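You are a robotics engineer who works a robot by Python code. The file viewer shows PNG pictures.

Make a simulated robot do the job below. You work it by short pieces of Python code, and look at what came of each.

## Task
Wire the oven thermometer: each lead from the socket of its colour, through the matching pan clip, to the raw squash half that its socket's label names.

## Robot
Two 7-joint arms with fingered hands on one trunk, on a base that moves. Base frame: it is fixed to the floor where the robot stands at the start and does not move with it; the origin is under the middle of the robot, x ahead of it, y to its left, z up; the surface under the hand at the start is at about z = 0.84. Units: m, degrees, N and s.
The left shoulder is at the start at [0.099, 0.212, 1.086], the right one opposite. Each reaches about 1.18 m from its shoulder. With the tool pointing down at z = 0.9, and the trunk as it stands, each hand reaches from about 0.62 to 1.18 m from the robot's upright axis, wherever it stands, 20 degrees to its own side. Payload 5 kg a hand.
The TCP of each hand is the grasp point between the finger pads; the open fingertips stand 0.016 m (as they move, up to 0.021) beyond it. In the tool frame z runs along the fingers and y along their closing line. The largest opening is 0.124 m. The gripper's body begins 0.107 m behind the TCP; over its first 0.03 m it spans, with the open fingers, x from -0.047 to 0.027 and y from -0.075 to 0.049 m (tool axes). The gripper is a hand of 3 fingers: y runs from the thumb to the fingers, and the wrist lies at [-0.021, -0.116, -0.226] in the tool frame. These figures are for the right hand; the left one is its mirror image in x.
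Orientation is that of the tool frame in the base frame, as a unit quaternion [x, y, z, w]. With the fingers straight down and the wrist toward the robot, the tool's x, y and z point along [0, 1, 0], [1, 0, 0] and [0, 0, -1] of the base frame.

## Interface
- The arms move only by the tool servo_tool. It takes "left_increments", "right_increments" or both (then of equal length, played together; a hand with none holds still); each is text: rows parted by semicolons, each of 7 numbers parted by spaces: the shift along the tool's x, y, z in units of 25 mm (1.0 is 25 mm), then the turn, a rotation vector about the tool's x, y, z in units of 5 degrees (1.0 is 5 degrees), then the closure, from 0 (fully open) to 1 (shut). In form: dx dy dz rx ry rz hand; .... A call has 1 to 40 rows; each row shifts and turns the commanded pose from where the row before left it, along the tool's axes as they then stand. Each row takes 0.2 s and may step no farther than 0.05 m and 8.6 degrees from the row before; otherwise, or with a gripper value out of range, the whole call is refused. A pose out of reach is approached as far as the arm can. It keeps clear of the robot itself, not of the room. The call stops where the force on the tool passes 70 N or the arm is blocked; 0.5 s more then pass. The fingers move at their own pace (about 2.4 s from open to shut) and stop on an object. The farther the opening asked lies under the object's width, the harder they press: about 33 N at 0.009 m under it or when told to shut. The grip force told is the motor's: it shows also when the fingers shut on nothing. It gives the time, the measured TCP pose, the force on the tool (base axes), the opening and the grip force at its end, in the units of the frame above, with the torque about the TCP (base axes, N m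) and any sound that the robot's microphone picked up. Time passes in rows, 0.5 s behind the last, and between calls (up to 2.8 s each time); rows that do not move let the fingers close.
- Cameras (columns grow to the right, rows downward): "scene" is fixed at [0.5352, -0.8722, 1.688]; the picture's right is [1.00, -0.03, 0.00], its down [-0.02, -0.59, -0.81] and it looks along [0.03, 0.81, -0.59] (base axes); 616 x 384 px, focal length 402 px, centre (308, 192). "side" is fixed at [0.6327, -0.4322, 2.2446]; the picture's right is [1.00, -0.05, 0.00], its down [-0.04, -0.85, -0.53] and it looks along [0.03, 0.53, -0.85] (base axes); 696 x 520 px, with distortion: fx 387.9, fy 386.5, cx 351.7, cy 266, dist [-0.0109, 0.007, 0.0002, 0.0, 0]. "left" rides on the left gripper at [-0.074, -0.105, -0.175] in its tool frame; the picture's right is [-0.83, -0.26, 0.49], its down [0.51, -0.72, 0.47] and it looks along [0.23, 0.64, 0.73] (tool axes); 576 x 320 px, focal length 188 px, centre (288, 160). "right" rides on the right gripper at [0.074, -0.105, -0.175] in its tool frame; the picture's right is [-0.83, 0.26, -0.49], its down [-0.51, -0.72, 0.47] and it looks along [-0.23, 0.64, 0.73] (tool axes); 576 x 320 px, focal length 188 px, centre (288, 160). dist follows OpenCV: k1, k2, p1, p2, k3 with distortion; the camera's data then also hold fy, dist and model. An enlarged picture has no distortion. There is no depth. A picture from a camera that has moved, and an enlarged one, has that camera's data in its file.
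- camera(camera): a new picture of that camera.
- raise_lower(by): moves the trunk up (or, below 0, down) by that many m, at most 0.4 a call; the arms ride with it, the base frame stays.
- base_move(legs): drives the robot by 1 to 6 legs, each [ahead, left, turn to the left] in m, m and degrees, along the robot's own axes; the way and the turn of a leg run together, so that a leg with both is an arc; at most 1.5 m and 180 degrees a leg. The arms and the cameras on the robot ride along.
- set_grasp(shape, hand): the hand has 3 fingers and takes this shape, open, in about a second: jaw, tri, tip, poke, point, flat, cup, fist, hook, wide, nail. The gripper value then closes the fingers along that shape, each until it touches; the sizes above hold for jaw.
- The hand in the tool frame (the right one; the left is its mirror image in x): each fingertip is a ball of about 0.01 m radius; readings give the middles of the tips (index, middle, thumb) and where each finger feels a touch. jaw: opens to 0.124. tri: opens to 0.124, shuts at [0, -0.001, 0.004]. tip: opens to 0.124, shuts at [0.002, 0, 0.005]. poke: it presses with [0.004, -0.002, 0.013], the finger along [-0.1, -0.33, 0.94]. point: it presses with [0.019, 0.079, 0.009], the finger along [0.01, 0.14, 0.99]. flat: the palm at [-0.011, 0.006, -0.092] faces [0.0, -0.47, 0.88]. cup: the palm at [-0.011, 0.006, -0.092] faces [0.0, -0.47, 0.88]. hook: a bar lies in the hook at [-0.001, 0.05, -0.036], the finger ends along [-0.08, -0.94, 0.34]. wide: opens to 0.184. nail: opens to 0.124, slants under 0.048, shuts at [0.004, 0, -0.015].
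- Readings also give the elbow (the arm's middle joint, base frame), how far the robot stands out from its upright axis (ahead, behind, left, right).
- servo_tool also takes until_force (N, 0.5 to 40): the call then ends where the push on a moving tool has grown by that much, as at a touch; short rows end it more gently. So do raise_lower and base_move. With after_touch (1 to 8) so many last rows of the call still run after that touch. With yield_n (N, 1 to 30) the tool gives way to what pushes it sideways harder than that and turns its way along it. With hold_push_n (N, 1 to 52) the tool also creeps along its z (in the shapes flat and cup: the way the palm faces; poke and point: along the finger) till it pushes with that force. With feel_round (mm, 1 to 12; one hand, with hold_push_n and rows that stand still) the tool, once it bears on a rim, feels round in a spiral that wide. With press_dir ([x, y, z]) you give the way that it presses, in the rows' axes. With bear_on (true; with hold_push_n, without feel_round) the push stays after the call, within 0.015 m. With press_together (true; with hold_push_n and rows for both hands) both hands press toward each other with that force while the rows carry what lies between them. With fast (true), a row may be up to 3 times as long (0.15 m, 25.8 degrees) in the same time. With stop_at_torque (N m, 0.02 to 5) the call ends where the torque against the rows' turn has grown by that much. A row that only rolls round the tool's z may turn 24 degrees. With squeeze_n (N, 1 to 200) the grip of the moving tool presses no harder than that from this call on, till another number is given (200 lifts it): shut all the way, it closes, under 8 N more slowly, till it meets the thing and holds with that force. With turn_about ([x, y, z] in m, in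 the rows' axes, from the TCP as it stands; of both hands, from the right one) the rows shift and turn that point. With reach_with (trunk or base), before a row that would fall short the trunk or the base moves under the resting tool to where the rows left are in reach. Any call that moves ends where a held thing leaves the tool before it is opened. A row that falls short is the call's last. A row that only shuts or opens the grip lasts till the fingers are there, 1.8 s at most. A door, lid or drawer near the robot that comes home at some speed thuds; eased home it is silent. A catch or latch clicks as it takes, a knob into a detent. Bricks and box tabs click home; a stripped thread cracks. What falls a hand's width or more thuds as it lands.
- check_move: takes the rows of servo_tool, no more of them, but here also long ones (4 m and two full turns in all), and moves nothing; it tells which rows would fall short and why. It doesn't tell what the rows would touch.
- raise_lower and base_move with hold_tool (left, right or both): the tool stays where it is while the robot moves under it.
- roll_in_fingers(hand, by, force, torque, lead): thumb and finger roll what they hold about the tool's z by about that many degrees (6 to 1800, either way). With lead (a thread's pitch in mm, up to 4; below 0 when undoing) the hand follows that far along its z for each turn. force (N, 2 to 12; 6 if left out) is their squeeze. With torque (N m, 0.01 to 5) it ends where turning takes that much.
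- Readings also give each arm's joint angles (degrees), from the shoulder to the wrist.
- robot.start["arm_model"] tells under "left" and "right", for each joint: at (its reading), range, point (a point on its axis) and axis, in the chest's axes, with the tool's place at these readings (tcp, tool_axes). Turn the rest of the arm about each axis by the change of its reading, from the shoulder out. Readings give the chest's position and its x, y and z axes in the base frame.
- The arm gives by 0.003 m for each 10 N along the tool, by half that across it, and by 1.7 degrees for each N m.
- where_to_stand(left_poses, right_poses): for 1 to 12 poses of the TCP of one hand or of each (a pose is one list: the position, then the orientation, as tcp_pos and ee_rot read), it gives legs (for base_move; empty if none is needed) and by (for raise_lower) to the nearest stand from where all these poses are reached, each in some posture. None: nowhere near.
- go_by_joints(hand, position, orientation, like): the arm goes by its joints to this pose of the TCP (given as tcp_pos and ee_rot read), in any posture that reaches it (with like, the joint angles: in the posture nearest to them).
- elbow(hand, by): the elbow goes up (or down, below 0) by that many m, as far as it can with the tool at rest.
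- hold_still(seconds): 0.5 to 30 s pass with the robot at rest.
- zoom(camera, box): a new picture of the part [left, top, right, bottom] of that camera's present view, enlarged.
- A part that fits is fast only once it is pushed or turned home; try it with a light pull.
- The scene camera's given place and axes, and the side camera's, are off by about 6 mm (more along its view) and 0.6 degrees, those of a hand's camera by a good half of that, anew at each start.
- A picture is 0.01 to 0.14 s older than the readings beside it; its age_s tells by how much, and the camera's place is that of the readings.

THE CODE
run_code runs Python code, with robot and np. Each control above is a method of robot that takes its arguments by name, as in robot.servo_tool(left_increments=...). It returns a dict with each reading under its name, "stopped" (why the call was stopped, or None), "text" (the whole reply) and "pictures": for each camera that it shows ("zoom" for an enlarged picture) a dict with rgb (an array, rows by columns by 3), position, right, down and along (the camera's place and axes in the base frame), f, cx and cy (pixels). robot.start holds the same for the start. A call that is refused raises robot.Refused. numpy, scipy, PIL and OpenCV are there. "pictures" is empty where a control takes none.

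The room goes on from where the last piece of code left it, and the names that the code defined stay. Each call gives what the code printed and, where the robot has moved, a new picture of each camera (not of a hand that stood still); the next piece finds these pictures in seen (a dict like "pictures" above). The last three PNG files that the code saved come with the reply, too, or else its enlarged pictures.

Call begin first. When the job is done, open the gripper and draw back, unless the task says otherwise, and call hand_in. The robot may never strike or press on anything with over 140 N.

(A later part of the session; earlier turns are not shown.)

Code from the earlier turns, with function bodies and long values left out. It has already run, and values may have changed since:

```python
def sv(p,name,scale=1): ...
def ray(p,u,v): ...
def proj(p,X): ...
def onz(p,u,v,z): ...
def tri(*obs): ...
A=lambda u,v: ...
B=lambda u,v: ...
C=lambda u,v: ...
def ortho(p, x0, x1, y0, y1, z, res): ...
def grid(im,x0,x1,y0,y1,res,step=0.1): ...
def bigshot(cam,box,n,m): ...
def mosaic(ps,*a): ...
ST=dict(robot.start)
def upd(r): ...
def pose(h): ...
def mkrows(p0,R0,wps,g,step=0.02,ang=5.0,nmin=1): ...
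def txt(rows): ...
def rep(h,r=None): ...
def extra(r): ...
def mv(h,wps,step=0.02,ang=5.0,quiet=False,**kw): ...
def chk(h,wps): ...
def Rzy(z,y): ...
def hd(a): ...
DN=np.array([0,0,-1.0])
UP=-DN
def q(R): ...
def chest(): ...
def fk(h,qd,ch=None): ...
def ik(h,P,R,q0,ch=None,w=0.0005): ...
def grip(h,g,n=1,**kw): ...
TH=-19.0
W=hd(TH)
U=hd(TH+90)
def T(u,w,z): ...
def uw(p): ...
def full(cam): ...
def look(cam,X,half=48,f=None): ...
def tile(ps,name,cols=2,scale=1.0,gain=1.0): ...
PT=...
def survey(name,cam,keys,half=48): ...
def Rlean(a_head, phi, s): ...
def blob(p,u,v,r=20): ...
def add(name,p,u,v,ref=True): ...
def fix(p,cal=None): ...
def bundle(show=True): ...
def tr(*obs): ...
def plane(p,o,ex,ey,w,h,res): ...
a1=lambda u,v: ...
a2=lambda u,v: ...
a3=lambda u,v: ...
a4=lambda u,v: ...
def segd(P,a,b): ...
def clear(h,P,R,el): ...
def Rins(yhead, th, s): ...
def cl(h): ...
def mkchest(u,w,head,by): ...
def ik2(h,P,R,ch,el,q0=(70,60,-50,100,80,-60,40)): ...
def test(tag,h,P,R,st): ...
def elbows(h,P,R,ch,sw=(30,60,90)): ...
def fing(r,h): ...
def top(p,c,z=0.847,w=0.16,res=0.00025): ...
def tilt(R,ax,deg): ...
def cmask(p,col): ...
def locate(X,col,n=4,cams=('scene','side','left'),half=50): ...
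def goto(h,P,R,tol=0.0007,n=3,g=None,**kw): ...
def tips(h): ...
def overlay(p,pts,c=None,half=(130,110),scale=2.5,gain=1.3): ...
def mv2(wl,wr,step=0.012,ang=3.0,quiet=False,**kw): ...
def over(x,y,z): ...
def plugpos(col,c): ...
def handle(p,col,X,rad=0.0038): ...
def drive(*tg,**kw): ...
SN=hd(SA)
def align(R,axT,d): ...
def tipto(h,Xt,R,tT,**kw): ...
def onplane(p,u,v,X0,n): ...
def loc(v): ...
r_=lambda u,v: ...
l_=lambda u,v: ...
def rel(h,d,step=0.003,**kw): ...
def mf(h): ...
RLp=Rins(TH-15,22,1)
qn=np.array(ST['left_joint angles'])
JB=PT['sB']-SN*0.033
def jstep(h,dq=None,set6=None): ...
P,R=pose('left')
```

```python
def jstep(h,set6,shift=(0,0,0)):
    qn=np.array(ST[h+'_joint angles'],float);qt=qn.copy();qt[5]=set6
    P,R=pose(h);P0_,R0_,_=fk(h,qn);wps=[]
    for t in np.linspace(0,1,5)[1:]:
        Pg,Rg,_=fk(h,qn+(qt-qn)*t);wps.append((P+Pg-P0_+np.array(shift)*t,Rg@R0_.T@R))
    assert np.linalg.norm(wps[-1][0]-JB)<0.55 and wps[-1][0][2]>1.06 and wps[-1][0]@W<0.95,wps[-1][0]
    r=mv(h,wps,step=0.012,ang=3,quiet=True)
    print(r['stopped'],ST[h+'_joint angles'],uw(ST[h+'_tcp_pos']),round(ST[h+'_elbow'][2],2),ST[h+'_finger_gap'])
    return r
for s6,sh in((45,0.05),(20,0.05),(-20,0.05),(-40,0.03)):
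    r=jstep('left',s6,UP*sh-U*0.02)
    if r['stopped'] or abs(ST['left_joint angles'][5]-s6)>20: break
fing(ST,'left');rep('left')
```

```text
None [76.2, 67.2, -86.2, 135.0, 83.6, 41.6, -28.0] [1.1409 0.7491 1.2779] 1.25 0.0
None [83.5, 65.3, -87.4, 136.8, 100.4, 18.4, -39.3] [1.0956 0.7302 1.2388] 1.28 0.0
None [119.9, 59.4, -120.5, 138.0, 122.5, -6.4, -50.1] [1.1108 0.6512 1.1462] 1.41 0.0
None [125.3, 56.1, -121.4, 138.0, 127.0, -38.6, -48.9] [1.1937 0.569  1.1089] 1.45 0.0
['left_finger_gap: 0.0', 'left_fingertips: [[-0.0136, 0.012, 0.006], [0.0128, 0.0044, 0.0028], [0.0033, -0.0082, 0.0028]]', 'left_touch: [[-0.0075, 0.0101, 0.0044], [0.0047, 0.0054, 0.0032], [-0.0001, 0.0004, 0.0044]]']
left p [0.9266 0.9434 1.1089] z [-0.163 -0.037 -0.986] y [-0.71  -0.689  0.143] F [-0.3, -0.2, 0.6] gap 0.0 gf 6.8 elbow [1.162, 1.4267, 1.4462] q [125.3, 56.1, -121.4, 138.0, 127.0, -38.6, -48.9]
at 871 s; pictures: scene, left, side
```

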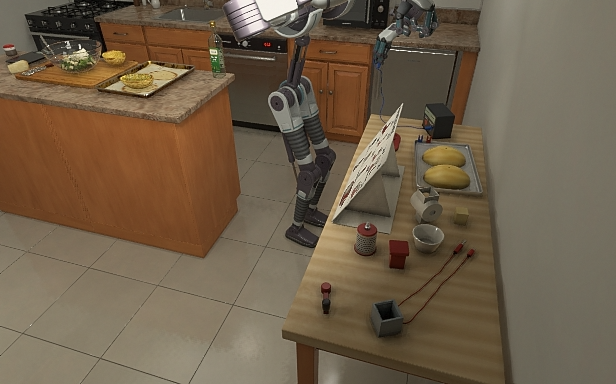

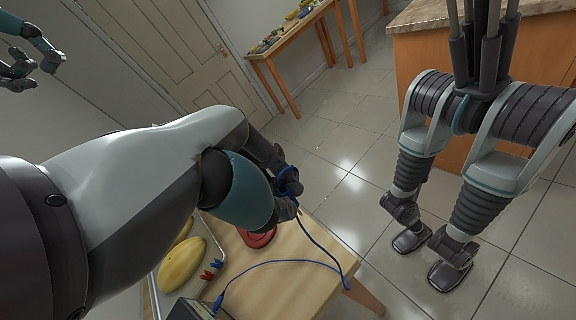

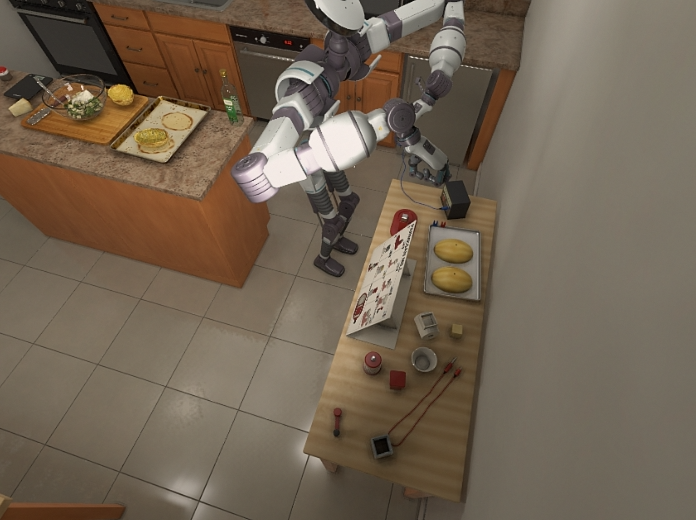

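```python
wl=[(T(1.15,0.70,1.22),Rzy(DN,hd(-80))),(T(1.08,0.78,1.28),RLp)]
print(chk('left',wl)['text'])
mv('left',wl,step=0.012,ang=3);fing(ST,'left')
b=T(0.88,0.2,0);drive((b[0],b[1],TH),hold_tool='left');rep('left');rep('right');cl('right');cl('left')
P,R=pose('left')
a=look('left',P,60);b=look('scene',P,52);c_=look('side',P,58);d_=look('right',P,60)
tile([a,d_,b,c_],'a.png',gain=1.4,scale=1.2)
```

```text
every row is in reach
left fingertips at the last pose, as now bent (base frame): [[1.09, 0.747, 1.278], [1.098, 0.773, 1.271], [1.083, 0.772, 1.275]]
left joints allow a turn about the tool's z of: [40.0, -140.0]
left p [1.0888 0.7654 1.2784] z [-0.209 -0.305 -0.929] y [ 0.829 -0.56  -0.003] F [-0.6, -0.8, -0.9] gap 0.0 gf 7.5 elbow [1.136, 1.3387, 1.5915] q [145.9, 41.0, -118.3, 128.2, 76.3, -48.4, 99.1]
['left_finger_gap: 0.0', 'left_fingertips: [[-0.0136, 0.012, 0.006], [0.0128, 0.0044, 0.0028], [0.0029, -0.0078, 0.0028]]', 'left_touch: [[-0.0077, 0.0093, 0.005], [0.0053, 0.007, 0.0033], [-0.0001, 0.0006, 0.0046]]']
[0.4836, 0.7664, -19.2] None [0.659, 0.26, 0.736, 0.754]
left p [1.0858 0.7633 1.2787] z [-0.207 -0.302 -0.93 ] y [ 0.826 -0.564 -0.   ] F [0.7, 0.3, -0.2] gap 0.0 gf 6.7 elbow [0.866, 1.3176, 1.4737] q [145.3, 69.0, -121.7, 124.3, 97.6, -47.9, 46.7]
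right p [0.906  0.2183 1.3394] z [-0.003  0.    -1.   ] y [ 0.943 -0.332 -0.003] F [-1.3, -0.4, 0.0] gap 0.0269 gf 0.1 elbow [0.4005, 0.088, 1.4213] q [133.5, 77.5, -95.9, 119.8, 82.8, -80.4, 43.3]
right card/wall clearance [0.278 0.224]
left card/wall clearance [0.386 0.228]
at 886 s; pictures: scene, right, left, side, a.png
```

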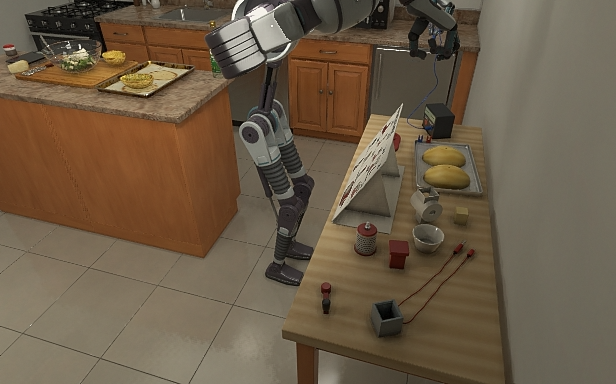

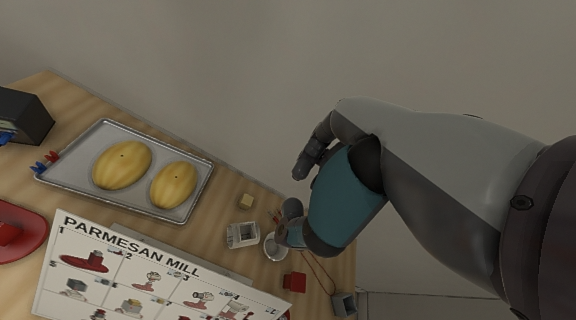

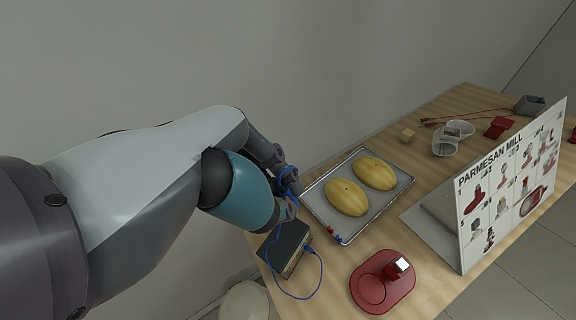

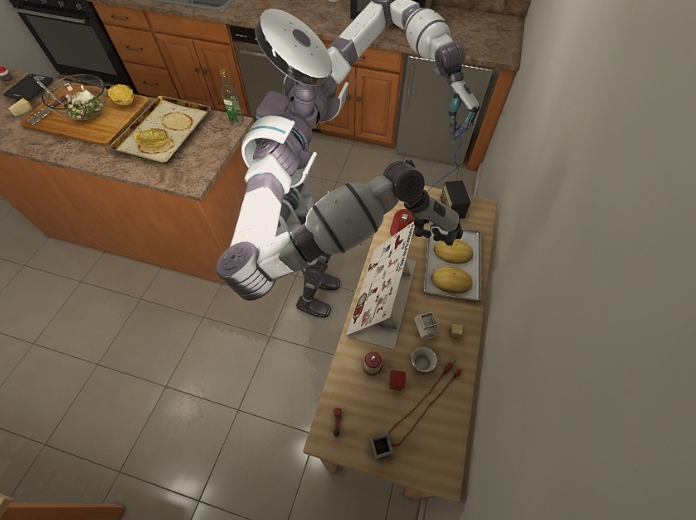

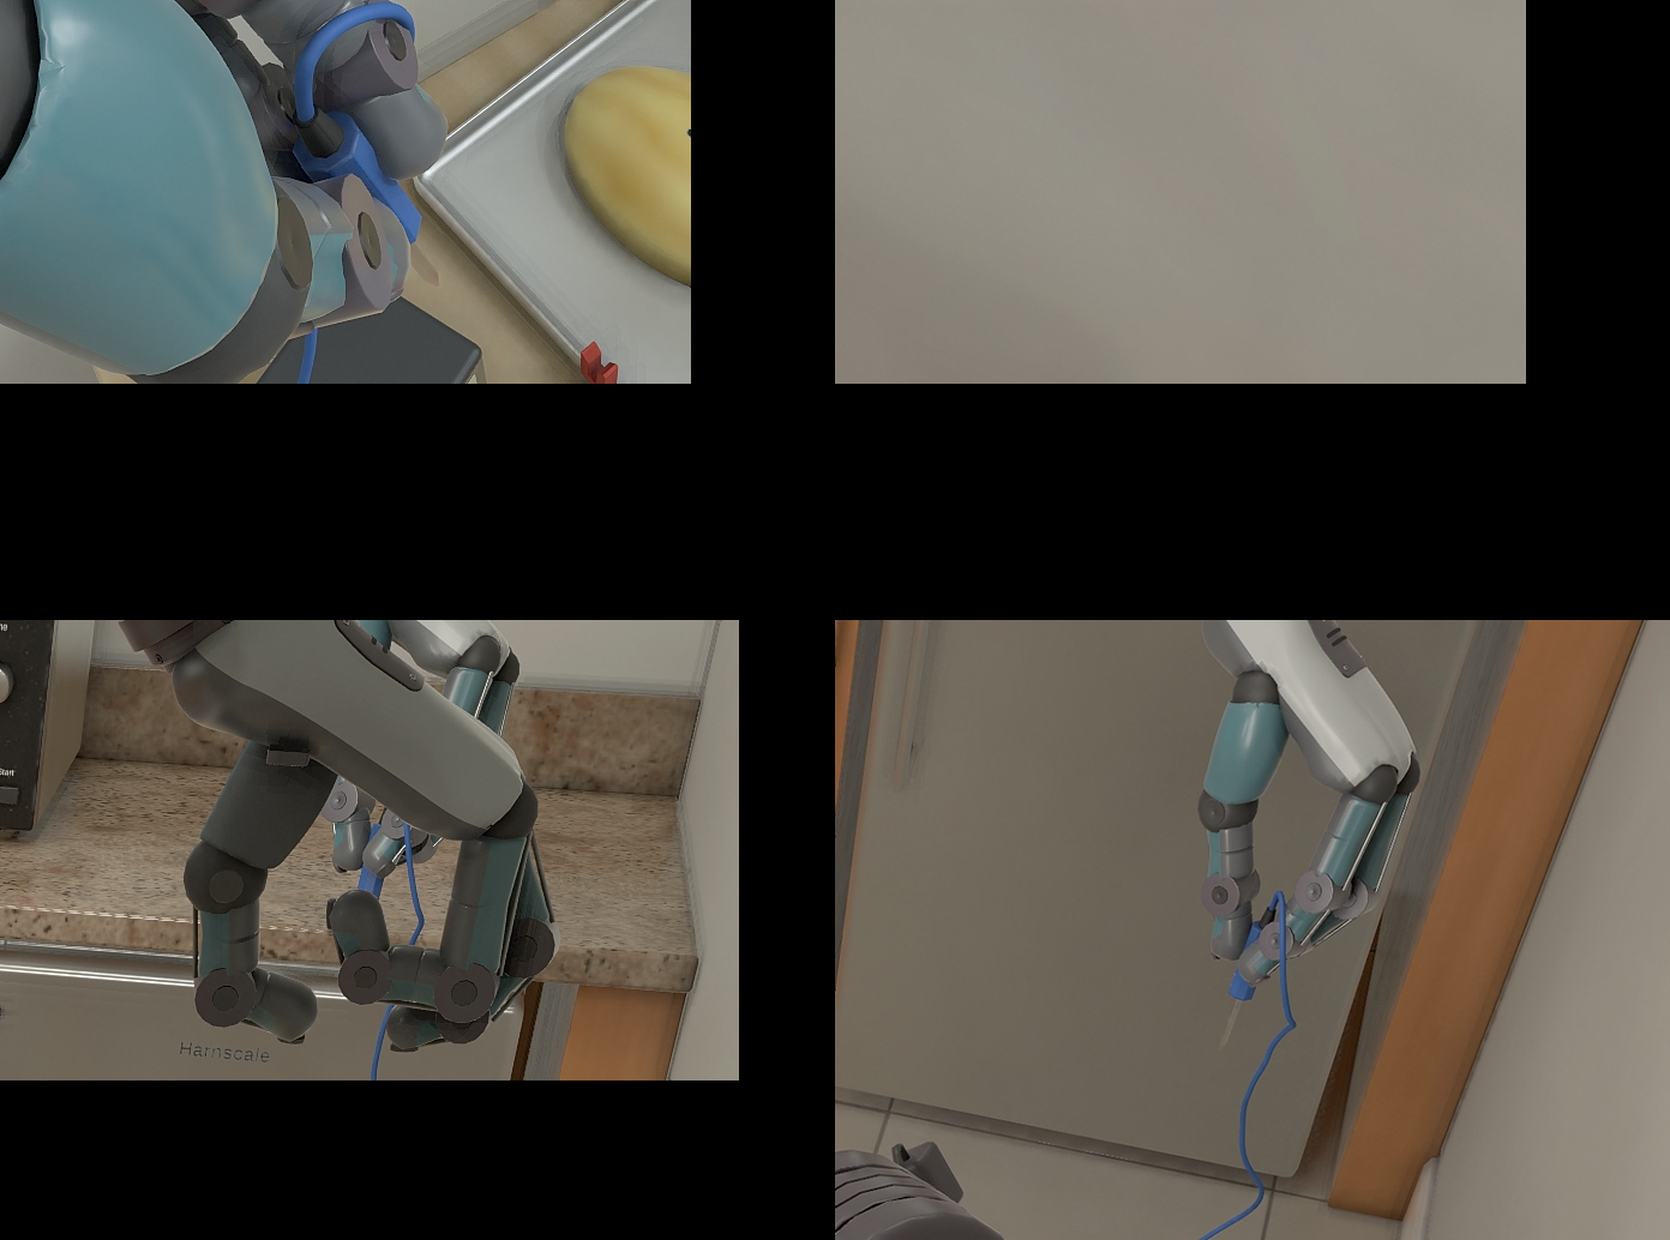

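```python
r=robot.hold_still(seconds=0.5); upd(r)
print(r['text'])
import inspect
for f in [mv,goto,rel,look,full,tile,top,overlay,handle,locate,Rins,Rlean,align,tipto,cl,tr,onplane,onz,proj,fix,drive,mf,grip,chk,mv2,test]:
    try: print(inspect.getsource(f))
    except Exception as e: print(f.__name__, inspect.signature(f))
```

```text
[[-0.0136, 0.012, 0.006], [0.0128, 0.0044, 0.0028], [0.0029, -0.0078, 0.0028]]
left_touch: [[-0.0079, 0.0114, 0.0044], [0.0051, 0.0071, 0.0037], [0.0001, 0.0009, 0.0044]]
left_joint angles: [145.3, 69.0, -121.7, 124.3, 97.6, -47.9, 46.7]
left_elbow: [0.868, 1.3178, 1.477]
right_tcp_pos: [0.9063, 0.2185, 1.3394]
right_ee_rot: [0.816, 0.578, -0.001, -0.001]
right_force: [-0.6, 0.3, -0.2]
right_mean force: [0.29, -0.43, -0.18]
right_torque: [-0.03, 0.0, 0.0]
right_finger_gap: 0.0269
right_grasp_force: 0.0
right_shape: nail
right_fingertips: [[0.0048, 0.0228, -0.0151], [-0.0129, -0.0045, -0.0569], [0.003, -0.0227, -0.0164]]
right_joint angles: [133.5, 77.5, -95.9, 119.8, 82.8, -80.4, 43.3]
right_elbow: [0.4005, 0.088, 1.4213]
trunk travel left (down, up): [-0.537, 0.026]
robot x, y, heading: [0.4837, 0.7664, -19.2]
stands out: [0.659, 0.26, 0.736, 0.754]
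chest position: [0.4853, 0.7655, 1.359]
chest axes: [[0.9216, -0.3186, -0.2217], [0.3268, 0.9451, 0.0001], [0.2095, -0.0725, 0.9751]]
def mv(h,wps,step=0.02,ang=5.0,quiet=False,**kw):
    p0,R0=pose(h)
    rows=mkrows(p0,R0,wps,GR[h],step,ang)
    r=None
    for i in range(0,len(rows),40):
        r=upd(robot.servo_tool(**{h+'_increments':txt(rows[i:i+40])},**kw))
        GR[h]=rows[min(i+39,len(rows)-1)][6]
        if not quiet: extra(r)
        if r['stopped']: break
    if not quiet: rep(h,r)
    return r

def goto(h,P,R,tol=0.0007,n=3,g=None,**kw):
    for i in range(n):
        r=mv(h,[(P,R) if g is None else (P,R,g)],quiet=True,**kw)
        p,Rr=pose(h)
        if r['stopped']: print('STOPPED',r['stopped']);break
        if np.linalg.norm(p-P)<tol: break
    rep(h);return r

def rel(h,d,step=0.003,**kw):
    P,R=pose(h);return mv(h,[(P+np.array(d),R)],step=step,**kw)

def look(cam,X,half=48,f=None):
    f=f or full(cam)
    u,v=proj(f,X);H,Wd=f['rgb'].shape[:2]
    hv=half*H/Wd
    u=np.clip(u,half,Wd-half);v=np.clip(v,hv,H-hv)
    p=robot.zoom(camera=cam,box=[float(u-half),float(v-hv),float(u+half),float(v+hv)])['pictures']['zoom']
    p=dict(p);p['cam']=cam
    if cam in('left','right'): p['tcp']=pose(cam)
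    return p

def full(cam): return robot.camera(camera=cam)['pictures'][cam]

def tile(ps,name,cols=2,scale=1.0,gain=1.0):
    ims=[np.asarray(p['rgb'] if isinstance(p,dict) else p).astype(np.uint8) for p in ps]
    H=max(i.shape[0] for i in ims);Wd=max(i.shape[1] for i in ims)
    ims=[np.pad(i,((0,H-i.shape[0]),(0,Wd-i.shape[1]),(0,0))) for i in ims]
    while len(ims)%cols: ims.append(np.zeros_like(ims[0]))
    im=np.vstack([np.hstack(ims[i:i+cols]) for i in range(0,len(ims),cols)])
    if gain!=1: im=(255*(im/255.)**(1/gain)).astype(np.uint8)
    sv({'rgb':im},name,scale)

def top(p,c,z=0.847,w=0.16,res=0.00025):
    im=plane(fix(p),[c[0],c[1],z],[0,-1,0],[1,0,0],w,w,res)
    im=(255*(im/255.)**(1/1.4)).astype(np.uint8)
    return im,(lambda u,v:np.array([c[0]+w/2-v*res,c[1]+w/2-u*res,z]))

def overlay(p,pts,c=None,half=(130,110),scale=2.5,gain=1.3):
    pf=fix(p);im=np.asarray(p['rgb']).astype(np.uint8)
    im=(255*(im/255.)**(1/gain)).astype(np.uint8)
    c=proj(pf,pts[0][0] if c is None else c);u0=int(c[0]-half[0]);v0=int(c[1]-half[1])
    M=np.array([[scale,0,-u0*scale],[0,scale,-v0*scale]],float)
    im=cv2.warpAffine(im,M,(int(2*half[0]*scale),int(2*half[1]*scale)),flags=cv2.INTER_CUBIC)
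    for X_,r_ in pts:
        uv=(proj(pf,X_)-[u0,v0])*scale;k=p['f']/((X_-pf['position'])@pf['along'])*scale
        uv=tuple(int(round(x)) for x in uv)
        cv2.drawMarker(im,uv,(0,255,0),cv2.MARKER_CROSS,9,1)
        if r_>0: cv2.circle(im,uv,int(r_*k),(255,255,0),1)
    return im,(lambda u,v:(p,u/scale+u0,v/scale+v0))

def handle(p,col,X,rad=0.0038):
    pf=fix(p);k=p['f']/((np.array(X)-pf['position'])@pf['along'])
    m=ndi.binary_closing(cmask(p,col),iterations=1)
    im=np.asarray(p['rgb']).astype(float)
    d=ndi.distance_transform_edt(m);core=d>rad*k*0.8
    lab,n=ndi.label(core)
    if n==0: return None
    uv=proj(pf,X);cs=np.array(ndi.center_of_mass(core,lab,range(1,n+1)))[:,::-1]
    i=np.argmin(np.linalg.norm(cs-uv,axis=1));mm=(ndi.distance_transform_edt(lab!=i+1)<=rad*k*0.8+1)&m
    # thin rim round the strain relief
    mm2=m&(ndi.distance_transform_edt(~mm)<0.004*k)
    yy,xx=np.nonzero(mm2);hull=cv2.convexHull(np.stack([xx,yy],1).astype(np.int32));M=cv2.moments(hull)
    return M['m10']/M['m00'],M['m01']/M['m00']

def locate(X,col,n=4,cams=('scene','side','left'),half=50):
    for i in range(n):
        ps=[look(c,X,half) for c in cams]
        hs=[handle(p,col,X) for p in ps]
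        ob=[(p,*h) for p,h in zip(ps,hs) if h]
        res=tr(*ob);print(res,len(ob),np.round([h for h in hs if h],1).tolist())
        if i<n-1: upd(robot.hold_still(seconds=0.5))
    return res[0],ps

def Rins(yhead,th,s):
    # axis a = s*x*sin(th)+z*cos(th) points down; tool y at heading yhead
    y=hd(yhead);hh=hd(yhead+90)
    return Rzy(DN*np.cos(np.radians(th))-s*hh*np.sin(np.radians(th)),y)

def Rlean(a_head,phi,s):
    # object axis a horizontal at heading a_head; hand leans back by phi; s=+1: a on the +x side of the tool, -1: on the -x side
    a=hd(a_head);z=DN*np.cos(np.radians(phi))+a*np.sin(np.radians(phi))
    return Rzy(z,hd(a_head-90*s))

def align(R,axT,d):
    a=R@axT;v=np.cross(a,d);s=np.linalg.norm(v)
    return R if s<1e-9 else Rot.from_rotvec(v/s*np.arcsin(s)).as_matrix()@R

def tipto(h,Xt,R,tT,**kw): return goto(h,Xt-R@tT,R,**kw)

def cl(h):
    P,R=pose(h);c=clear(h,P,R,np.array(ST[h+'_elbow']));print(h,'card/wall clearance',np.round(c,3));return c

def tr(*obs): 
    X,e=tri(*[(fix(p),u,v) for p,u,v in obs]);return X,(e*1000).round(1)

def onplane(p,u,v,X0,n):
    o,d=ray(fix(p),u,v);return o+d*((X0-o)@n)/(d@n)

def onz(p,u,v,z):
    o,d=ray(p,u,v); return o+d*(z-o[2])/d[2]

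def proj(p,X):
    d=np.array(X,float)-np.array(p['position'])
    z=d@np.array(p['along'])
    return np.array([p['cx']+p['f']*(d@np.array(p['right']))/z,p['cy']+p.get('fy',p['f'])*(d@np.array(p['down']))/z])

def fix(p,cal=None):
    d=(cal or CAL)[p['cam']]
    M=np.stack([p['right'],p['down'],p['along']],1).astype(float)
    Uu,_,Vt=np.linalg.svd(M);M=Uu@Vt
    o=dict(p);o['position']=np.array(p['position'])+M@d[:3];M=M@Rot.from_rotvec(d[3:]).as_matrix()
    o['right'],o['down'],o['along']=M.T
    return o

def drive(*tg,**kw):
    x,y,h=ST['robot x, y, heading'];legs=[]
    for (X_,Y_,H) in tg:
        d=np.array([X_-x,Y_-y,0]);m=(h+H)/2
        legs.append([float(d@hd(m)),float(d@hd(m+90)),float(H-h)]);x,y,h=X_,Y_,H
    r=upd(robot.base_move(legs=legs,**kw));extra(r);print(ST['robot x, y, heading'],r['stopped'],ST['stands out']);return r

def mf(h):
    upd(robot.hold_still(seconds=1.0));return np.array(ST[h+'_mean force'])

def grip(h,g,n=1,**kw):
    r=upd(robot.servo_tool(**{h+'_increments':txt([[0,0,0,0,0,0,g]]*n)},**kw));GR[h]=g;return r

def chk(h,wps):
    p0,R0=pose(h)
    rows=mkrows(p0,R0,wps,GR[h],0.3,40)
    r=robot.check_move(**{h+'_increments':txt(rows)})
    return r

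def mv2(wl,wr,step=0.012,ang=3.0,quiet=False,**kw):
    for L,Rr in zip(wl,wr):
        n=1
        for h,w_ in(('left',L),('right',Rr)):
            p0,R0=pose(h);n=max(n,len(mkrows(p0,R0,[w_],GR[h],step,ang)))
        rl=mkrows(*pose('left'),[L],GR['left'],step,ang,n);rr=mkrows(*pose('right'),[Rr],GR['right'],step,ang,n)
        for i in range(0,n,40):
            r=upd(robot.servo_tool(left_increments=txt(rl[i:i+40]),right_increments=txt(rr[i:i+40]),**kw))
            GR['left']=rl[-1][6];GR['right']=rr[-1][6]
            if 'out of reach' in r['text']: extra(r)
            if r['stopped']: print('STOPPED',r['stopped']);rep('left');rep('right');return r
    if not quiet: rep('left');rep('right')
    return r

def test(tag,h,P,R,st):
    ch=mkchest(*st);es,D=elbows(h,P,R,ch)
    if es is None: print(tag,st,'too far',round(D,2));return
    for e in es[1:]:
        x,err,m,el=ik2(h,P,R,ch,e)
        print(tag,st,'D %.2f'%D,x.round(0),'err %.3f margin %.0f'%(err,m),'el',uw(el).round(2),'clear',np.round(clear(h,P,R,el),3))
at 887 s; pictures: scene, side
```

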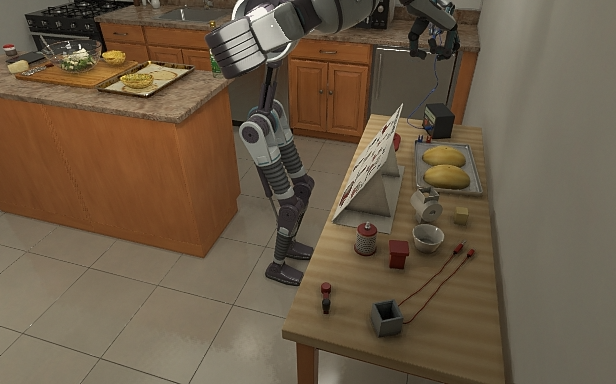

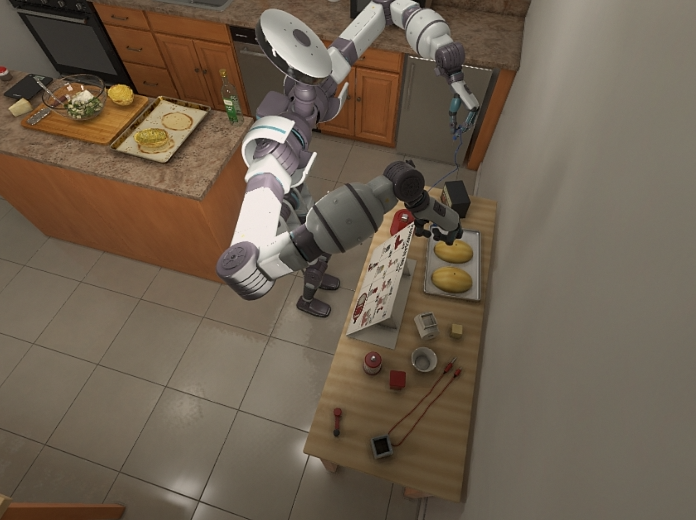

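```python
PL,RLc=pose('left')
a=look('scene',PL,50);b=look('right',PL,60);c=look('left',PL,70);d=look('scene',np.array([1.08,0.66,0.9]),52)
e=look('right',np.array([1.08,0.66,0.9]),70);f_=full('left')
tile([a,b,c,d],'a.png',2,1.0,1.3)
tile([e,f_],'b.png',1,1.5,1.3)
print(PT)
print(a['rgb'].shape,b['rgb'].shape)
```

```text
{'sR': array([1.1258, 0.7847, 0.8753]), 'sB': array([1.1285, 0.7249, 0.8752]), 'cB': array([1.0668, 0.6473, 0.878 ]), 'cR': array([1.1007, 0.64  , 0.878 ]), 'hL': array([1.1272, 0.5003, 0.8996]), 'hR': array([1.0928, 0.3573, 0.8998]), 'sock': array([1.123, 0.75 , 0.874]), 'clips': array([1.0825, 0.641 , 0.875 ]), 'bp': array([ 0.926, -0.264,  0.847]), 'bg': array([ 0.914, -0.296,  0.847]), 'rp': array([ 1.012, -0.013,  0.847]), 'rg': array([ 1.041, -0.031,  0.847]), 'b': array([ 0.92 , -0.28 ,  0.847]), 'r': array([ 1.0265, -0.022 ,  0.847 ]), 'bgJ': array([ 0.8938, -0.2814,  0.848 ]), 'bgT': array([ 0.9345, -0.3084,  0.8496]), 'bpJ': array([ 0.9004, -0.2453,  0.8472]), 'bpT': array([ 0.9699, -0.2911,  0.8495]), 'hang1': array([ 0.6106, -0.1159,  1.0334]), 't1': array([1.0869, 0.7275, 0.9218]), 't2': array([1.0727, 0.7253, 0.921 ])}
(384, 616, 3) (320, 576, 3)
at 887 s; pictures: a.png, b.png
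```

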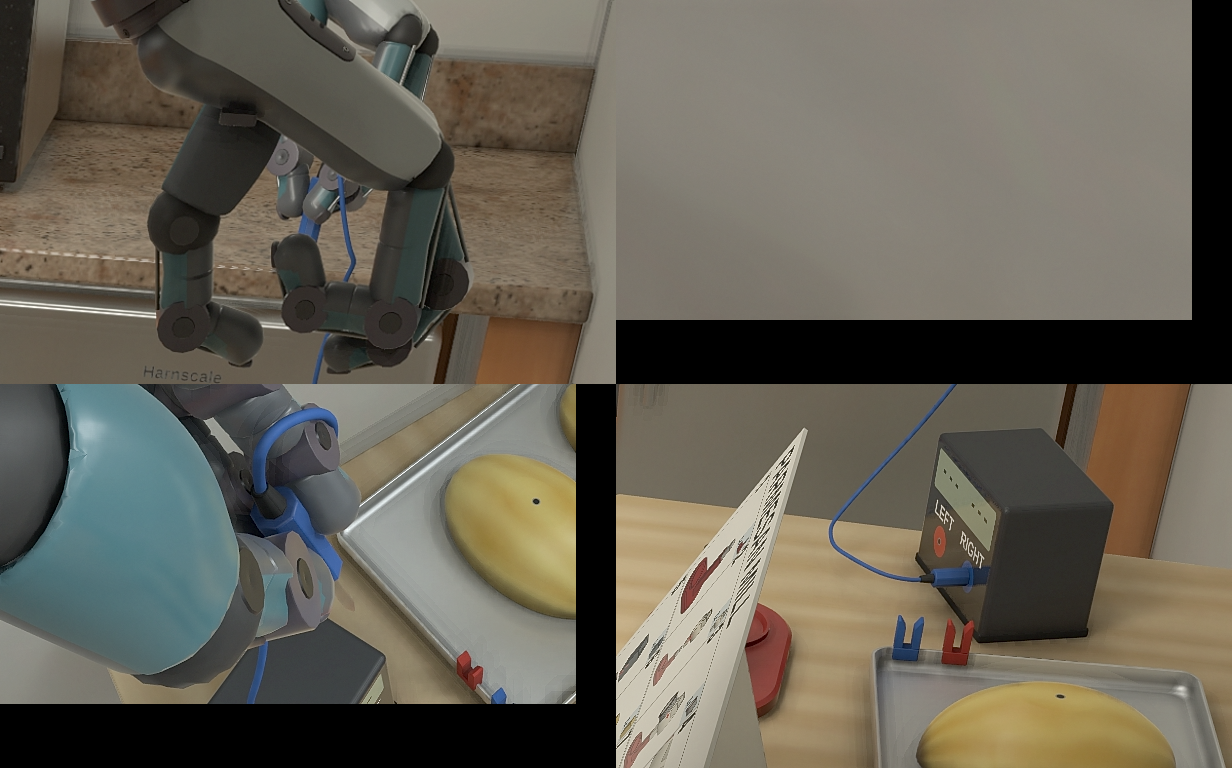

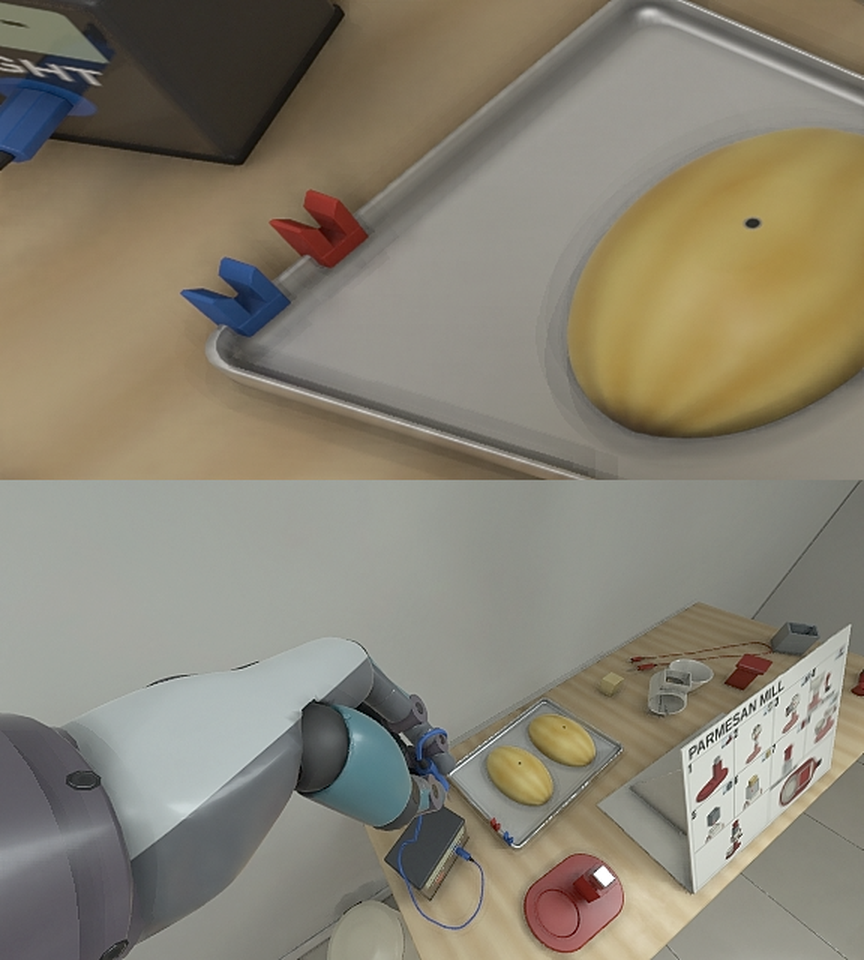

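```python
PR,RR=pose('right');print(uw(PR))
for P in [T(0.35,0.62,1.36),T(0.3,0.55,1.36)]:
    print(P,chk('right',[(P,RR)])['text'])
print(chk('left',[(np.array([1.05,0.55,1.30]),RLp),(np.array([1.03,0.40,1.27]),RLp),(np.array([1.02,0.32,1.2]),RLp),(np.array([1.02,0.30,1.05]),RLp)])['text'])
```

```text
[0.5017 0.7858 1.3394]
[0.7002 0.1291 1.36  ] every row is in reach
right fingertips at the last pose, as now bent (base frame): [[0.722, 0.125, 1.375], [0.69, 0.117, 1.417], [0.678, 0.138, 1.376]]
[0.6177 0.1046 1.36  ] every row is in reach
right fingertips at the last pose, as now bent (base frame): [[0.64, 0.101, 1.375], [0.607, 0.093, 1.417], [0.596, 0.114, 1.376]]
every row is in reach
left fingertips at the last pose, as now bent (base frame): [[1.023, 0.281, 1.051], [1.031, 0.307, 1.043], [1.015, 0.305, 1.047]]
at 887 s; pictures: scene, side
```

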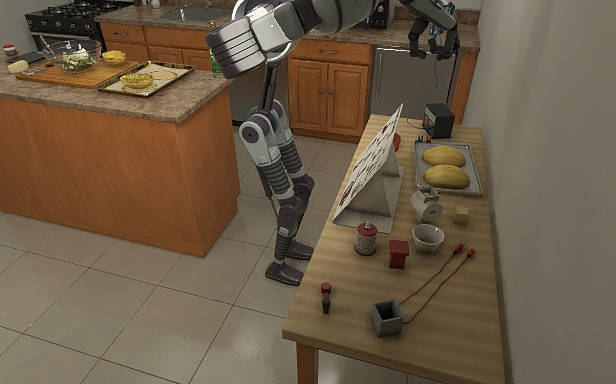

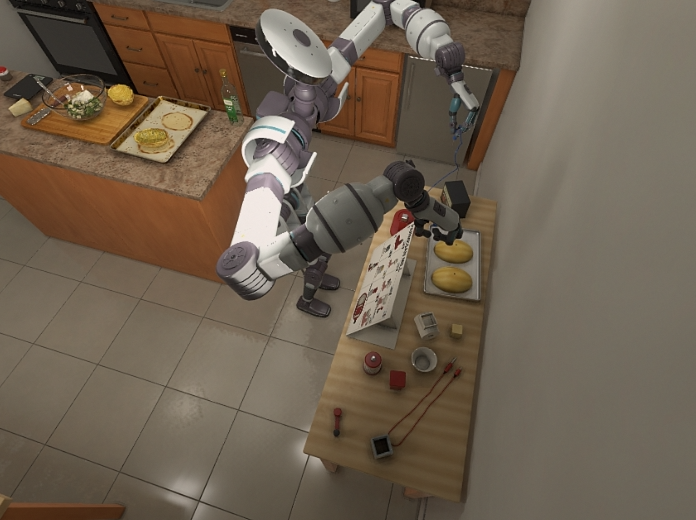

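```python
RRv=Rzy(DN,hd(0))
print(chk('right',[(T(0.40,0.60,1.36),RRv)])['text'])
mv('right',[(T(0.40,0.60,1.36),RRv)],step=0.02,ang=3);cl('right')
mv('left',[(np.array([1.06,0.60,1.30]),RLp)],step=0.01);cl('left');print(ST['left_touch'],ST['left_finger_gap'])
PL,RLc=pose('left')
a=look('scene',PL,50);b=look('right',PL,60);c=look('right',np.array([1.06,0.68,0.92]),60);d=look('scene',np.array([1.08,0.66,0.92]),52)
tile([a,b,c,d],'a.png',2,1.0,1.3)
```

```text
every row is in reach
right fingertips at the last pose, as now bent (base frame): [[0.719, 0.187, 1.375], [0.691, 0.169, 1.417], [0.673, 0.185, 1.376]]
right joints allow a turn about the tool's z of: [60.0, -100.0]
right p [0.6963 0.1829 1.3603] z [ 0.     0.003 -1.   ] y [ 1.    -0.001 -0.   ] F [0.7, -0.1, -0.3] gap 0.0269 gf 0.0 elbow [0.2345, 0.126, 1.3099] q [141.9, 101.8, -86.1, 125.9, 103.6, -90.5, 9.4]
right card/wall clearance [0.31  0.414]
left joints allow a turn about the tool's z of: [220.0, -150.0]
left p [1.0598 0.6    1.296 ] z [-0.215 -0.307 -0.927] y [ 0.827 -0.562 -0.006] F [-0.8, 0.7, 0.3] gap 0.0 gf 6.9 elbow [0.9427, 1.1825, 1.5599] q [145.0, 47.7, -118.1, 121.3, 91.8, -42.9, 68.7]
left card/wall clearance [0.293 0.199]
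[[-0.0081, 0.0108, 0.0043], [0.0052, 0.0063, 0.0029], [0.0003, 0.0008, 0.0045]] 0.0
at 894 s; pictures: scene, right, left, side, a.png
```

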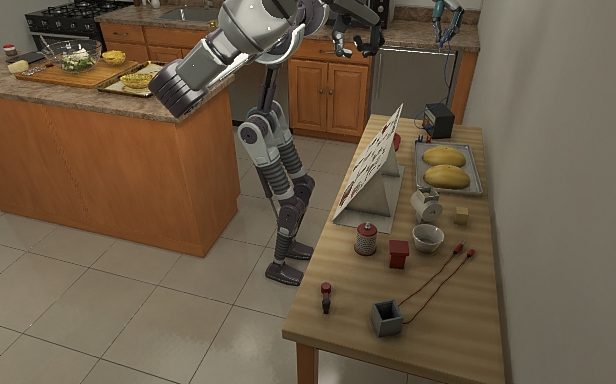

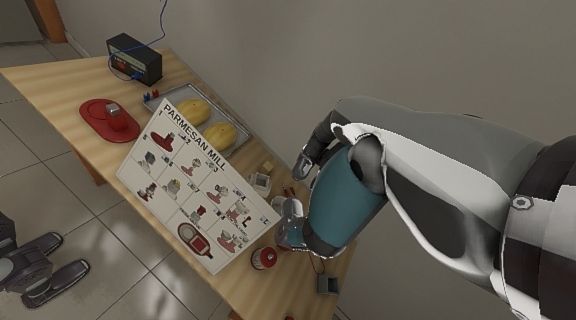

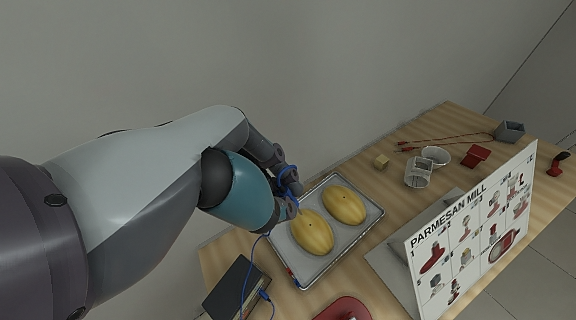

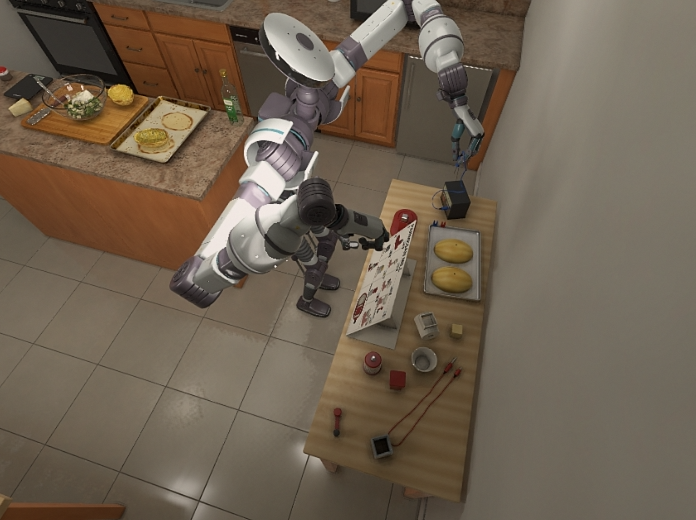

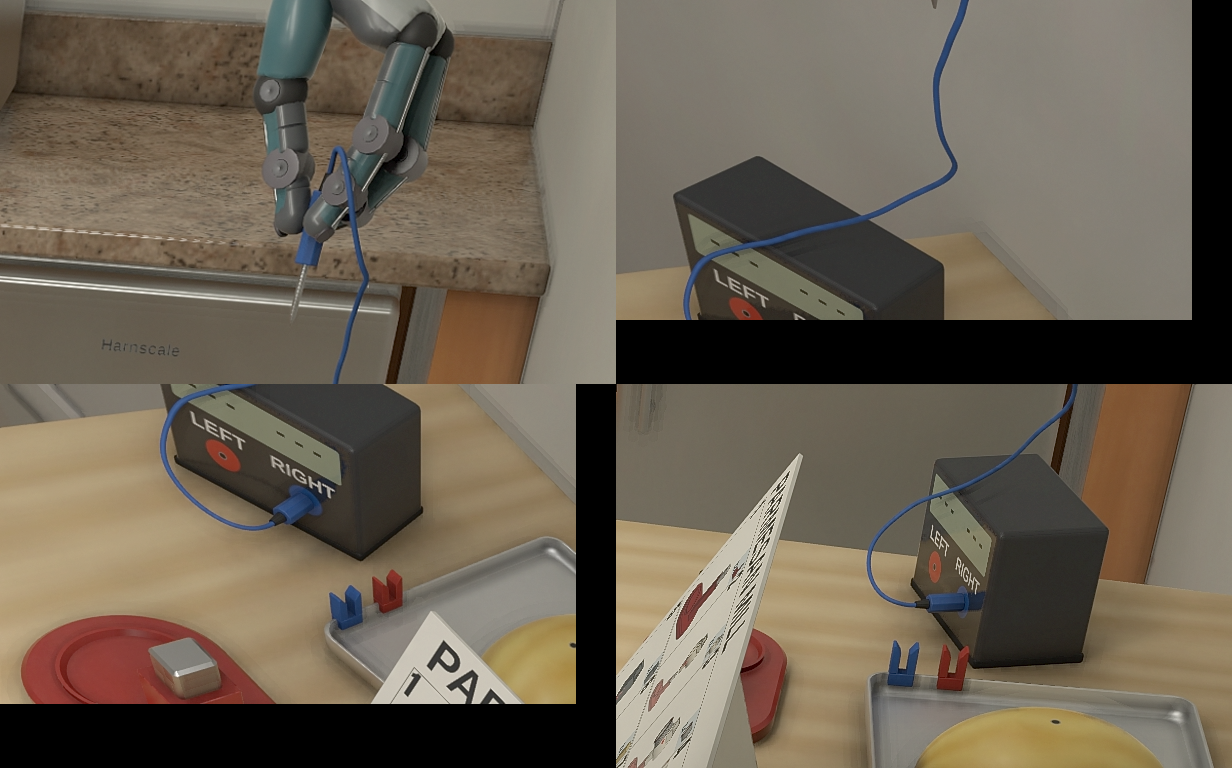

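```python
JB=np.array([1.097,0.723,0.875])
def cview(c=np.array([1.07,0.66,0.91])):
    PL,RLc=pose('left');print('dist',np.linalg.norm(PL-JB).round(3),ST['left_touch'],ST['left_finger_gap'])
    a=look('scene',PL,50);b=look('side',c,45);cc=look('right',c,55);d=look('scene',c,52)
    tile([a,b,cc,d],'a.png',2,1.0,1.3);return a,b,cc,d
mv('left',[(np.array([1.03,0.45,1.27]),RLp),(np.array([1.02,0.38,1.22]),RLp)],step=0.008,until_force=3);cl('left')
ps=cview()
```

```text
left joints allow a turn about the tool's z of: [30.0, -140.0]
left p [1.0213 0.3797 1.2206] z [-0.206 -0.307 -0.929] y [ 0.828 -0.561  0.002] F [0.2, -0.1, -0.6] gap 0.0 gf 6.8 elbow [1.0046, 0.9529, 1.5673] q [134.4, 19.9, -115.3, 109.1, 74.8, -40.1, 94.6]
left card/wall clearance [0.186 0.164]
dist 0.493 [[-0.0087, 0.0111, 0.004], [0.0045, 0.0069, 0.0034], [0.0002, 0.0006, 0.0032]] 0.0
at 905 s; pictures: scene, left, side, a.png
```

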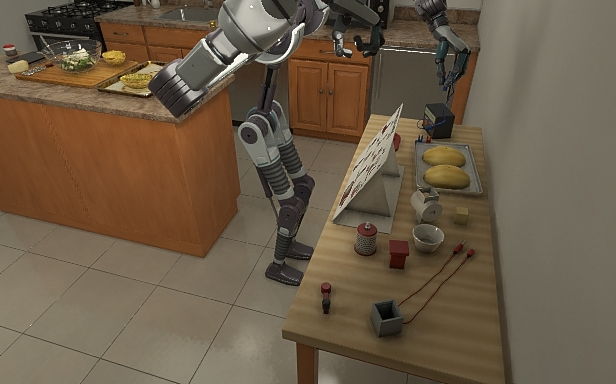

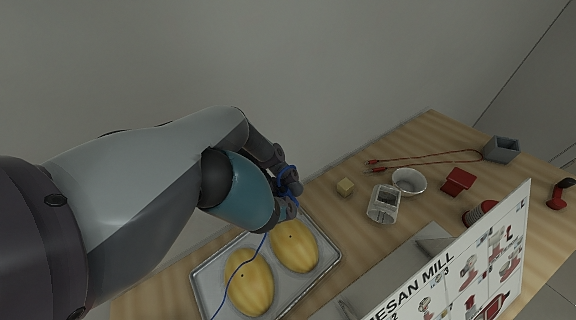

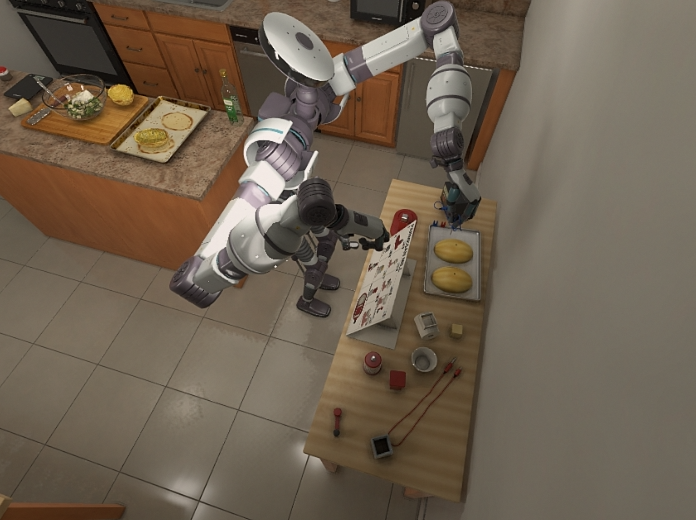

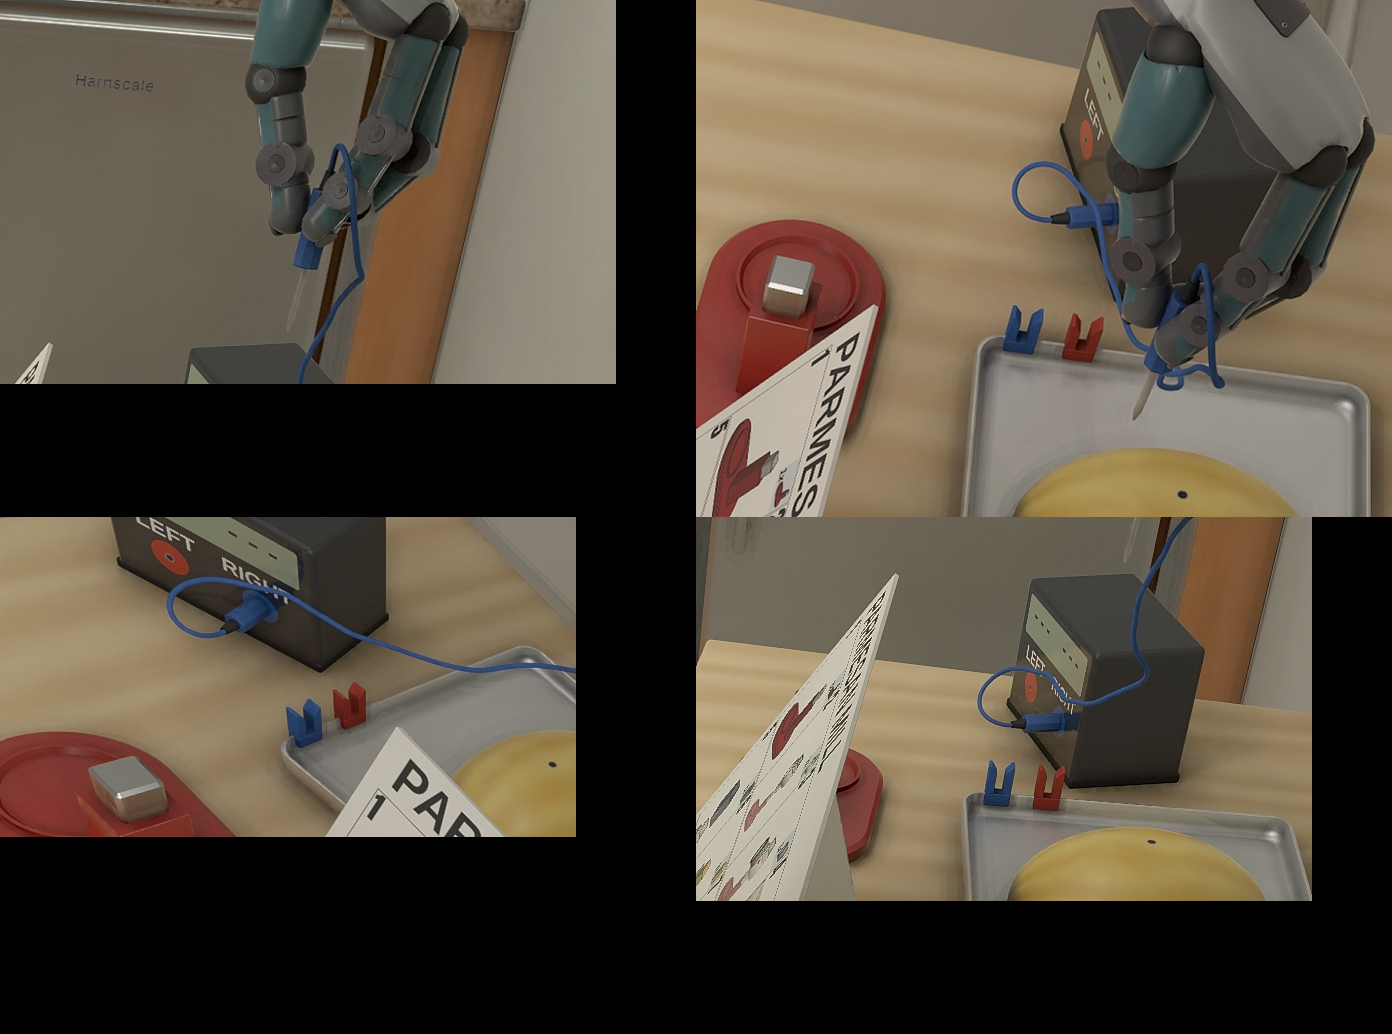

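```python
wp=[(np.array([0.98,0.45,1.30]),RLp),(np.array([0.92,0.53,1.35]),RLp)]
print(chk('left',wp)['text'])
mv('left',wp,step=0.008,until_force=2.5);cl('left')
ps=cview()
```

```text
every row is in reach
left fingertips at the last pose, as now bent (base frame): [[0.921, 0.512, 1.349], [0.929, 0.538, 1.342], [0.913, 0.536, 1.346]]
left joints allow a turn about the tool's z of: [240.0, -140.0]
left p [0.9199 0.5309 1.3502] z [-0.211 -0.314 -0.926] y [ 0.828 -0.56   0.001] F [-0.1, 0.4, -0.3] gap 0.0 gf 7.0 elbow [0.9316, 1.1172, 1.6315] q [150.7, 37.6, -110.1, 129.6, 89.5, -47.6, 91.3]
left card/wall clearance [0.284 0.309]
dist 0.542 [[-0.0077, 0.0116, 0.0027], [0.0048, 0.0079, 0.003], [-0.0003, 0.0011, 0.0038]] 0.0
at 914 s; pictures: scene, left, side, a.png
```

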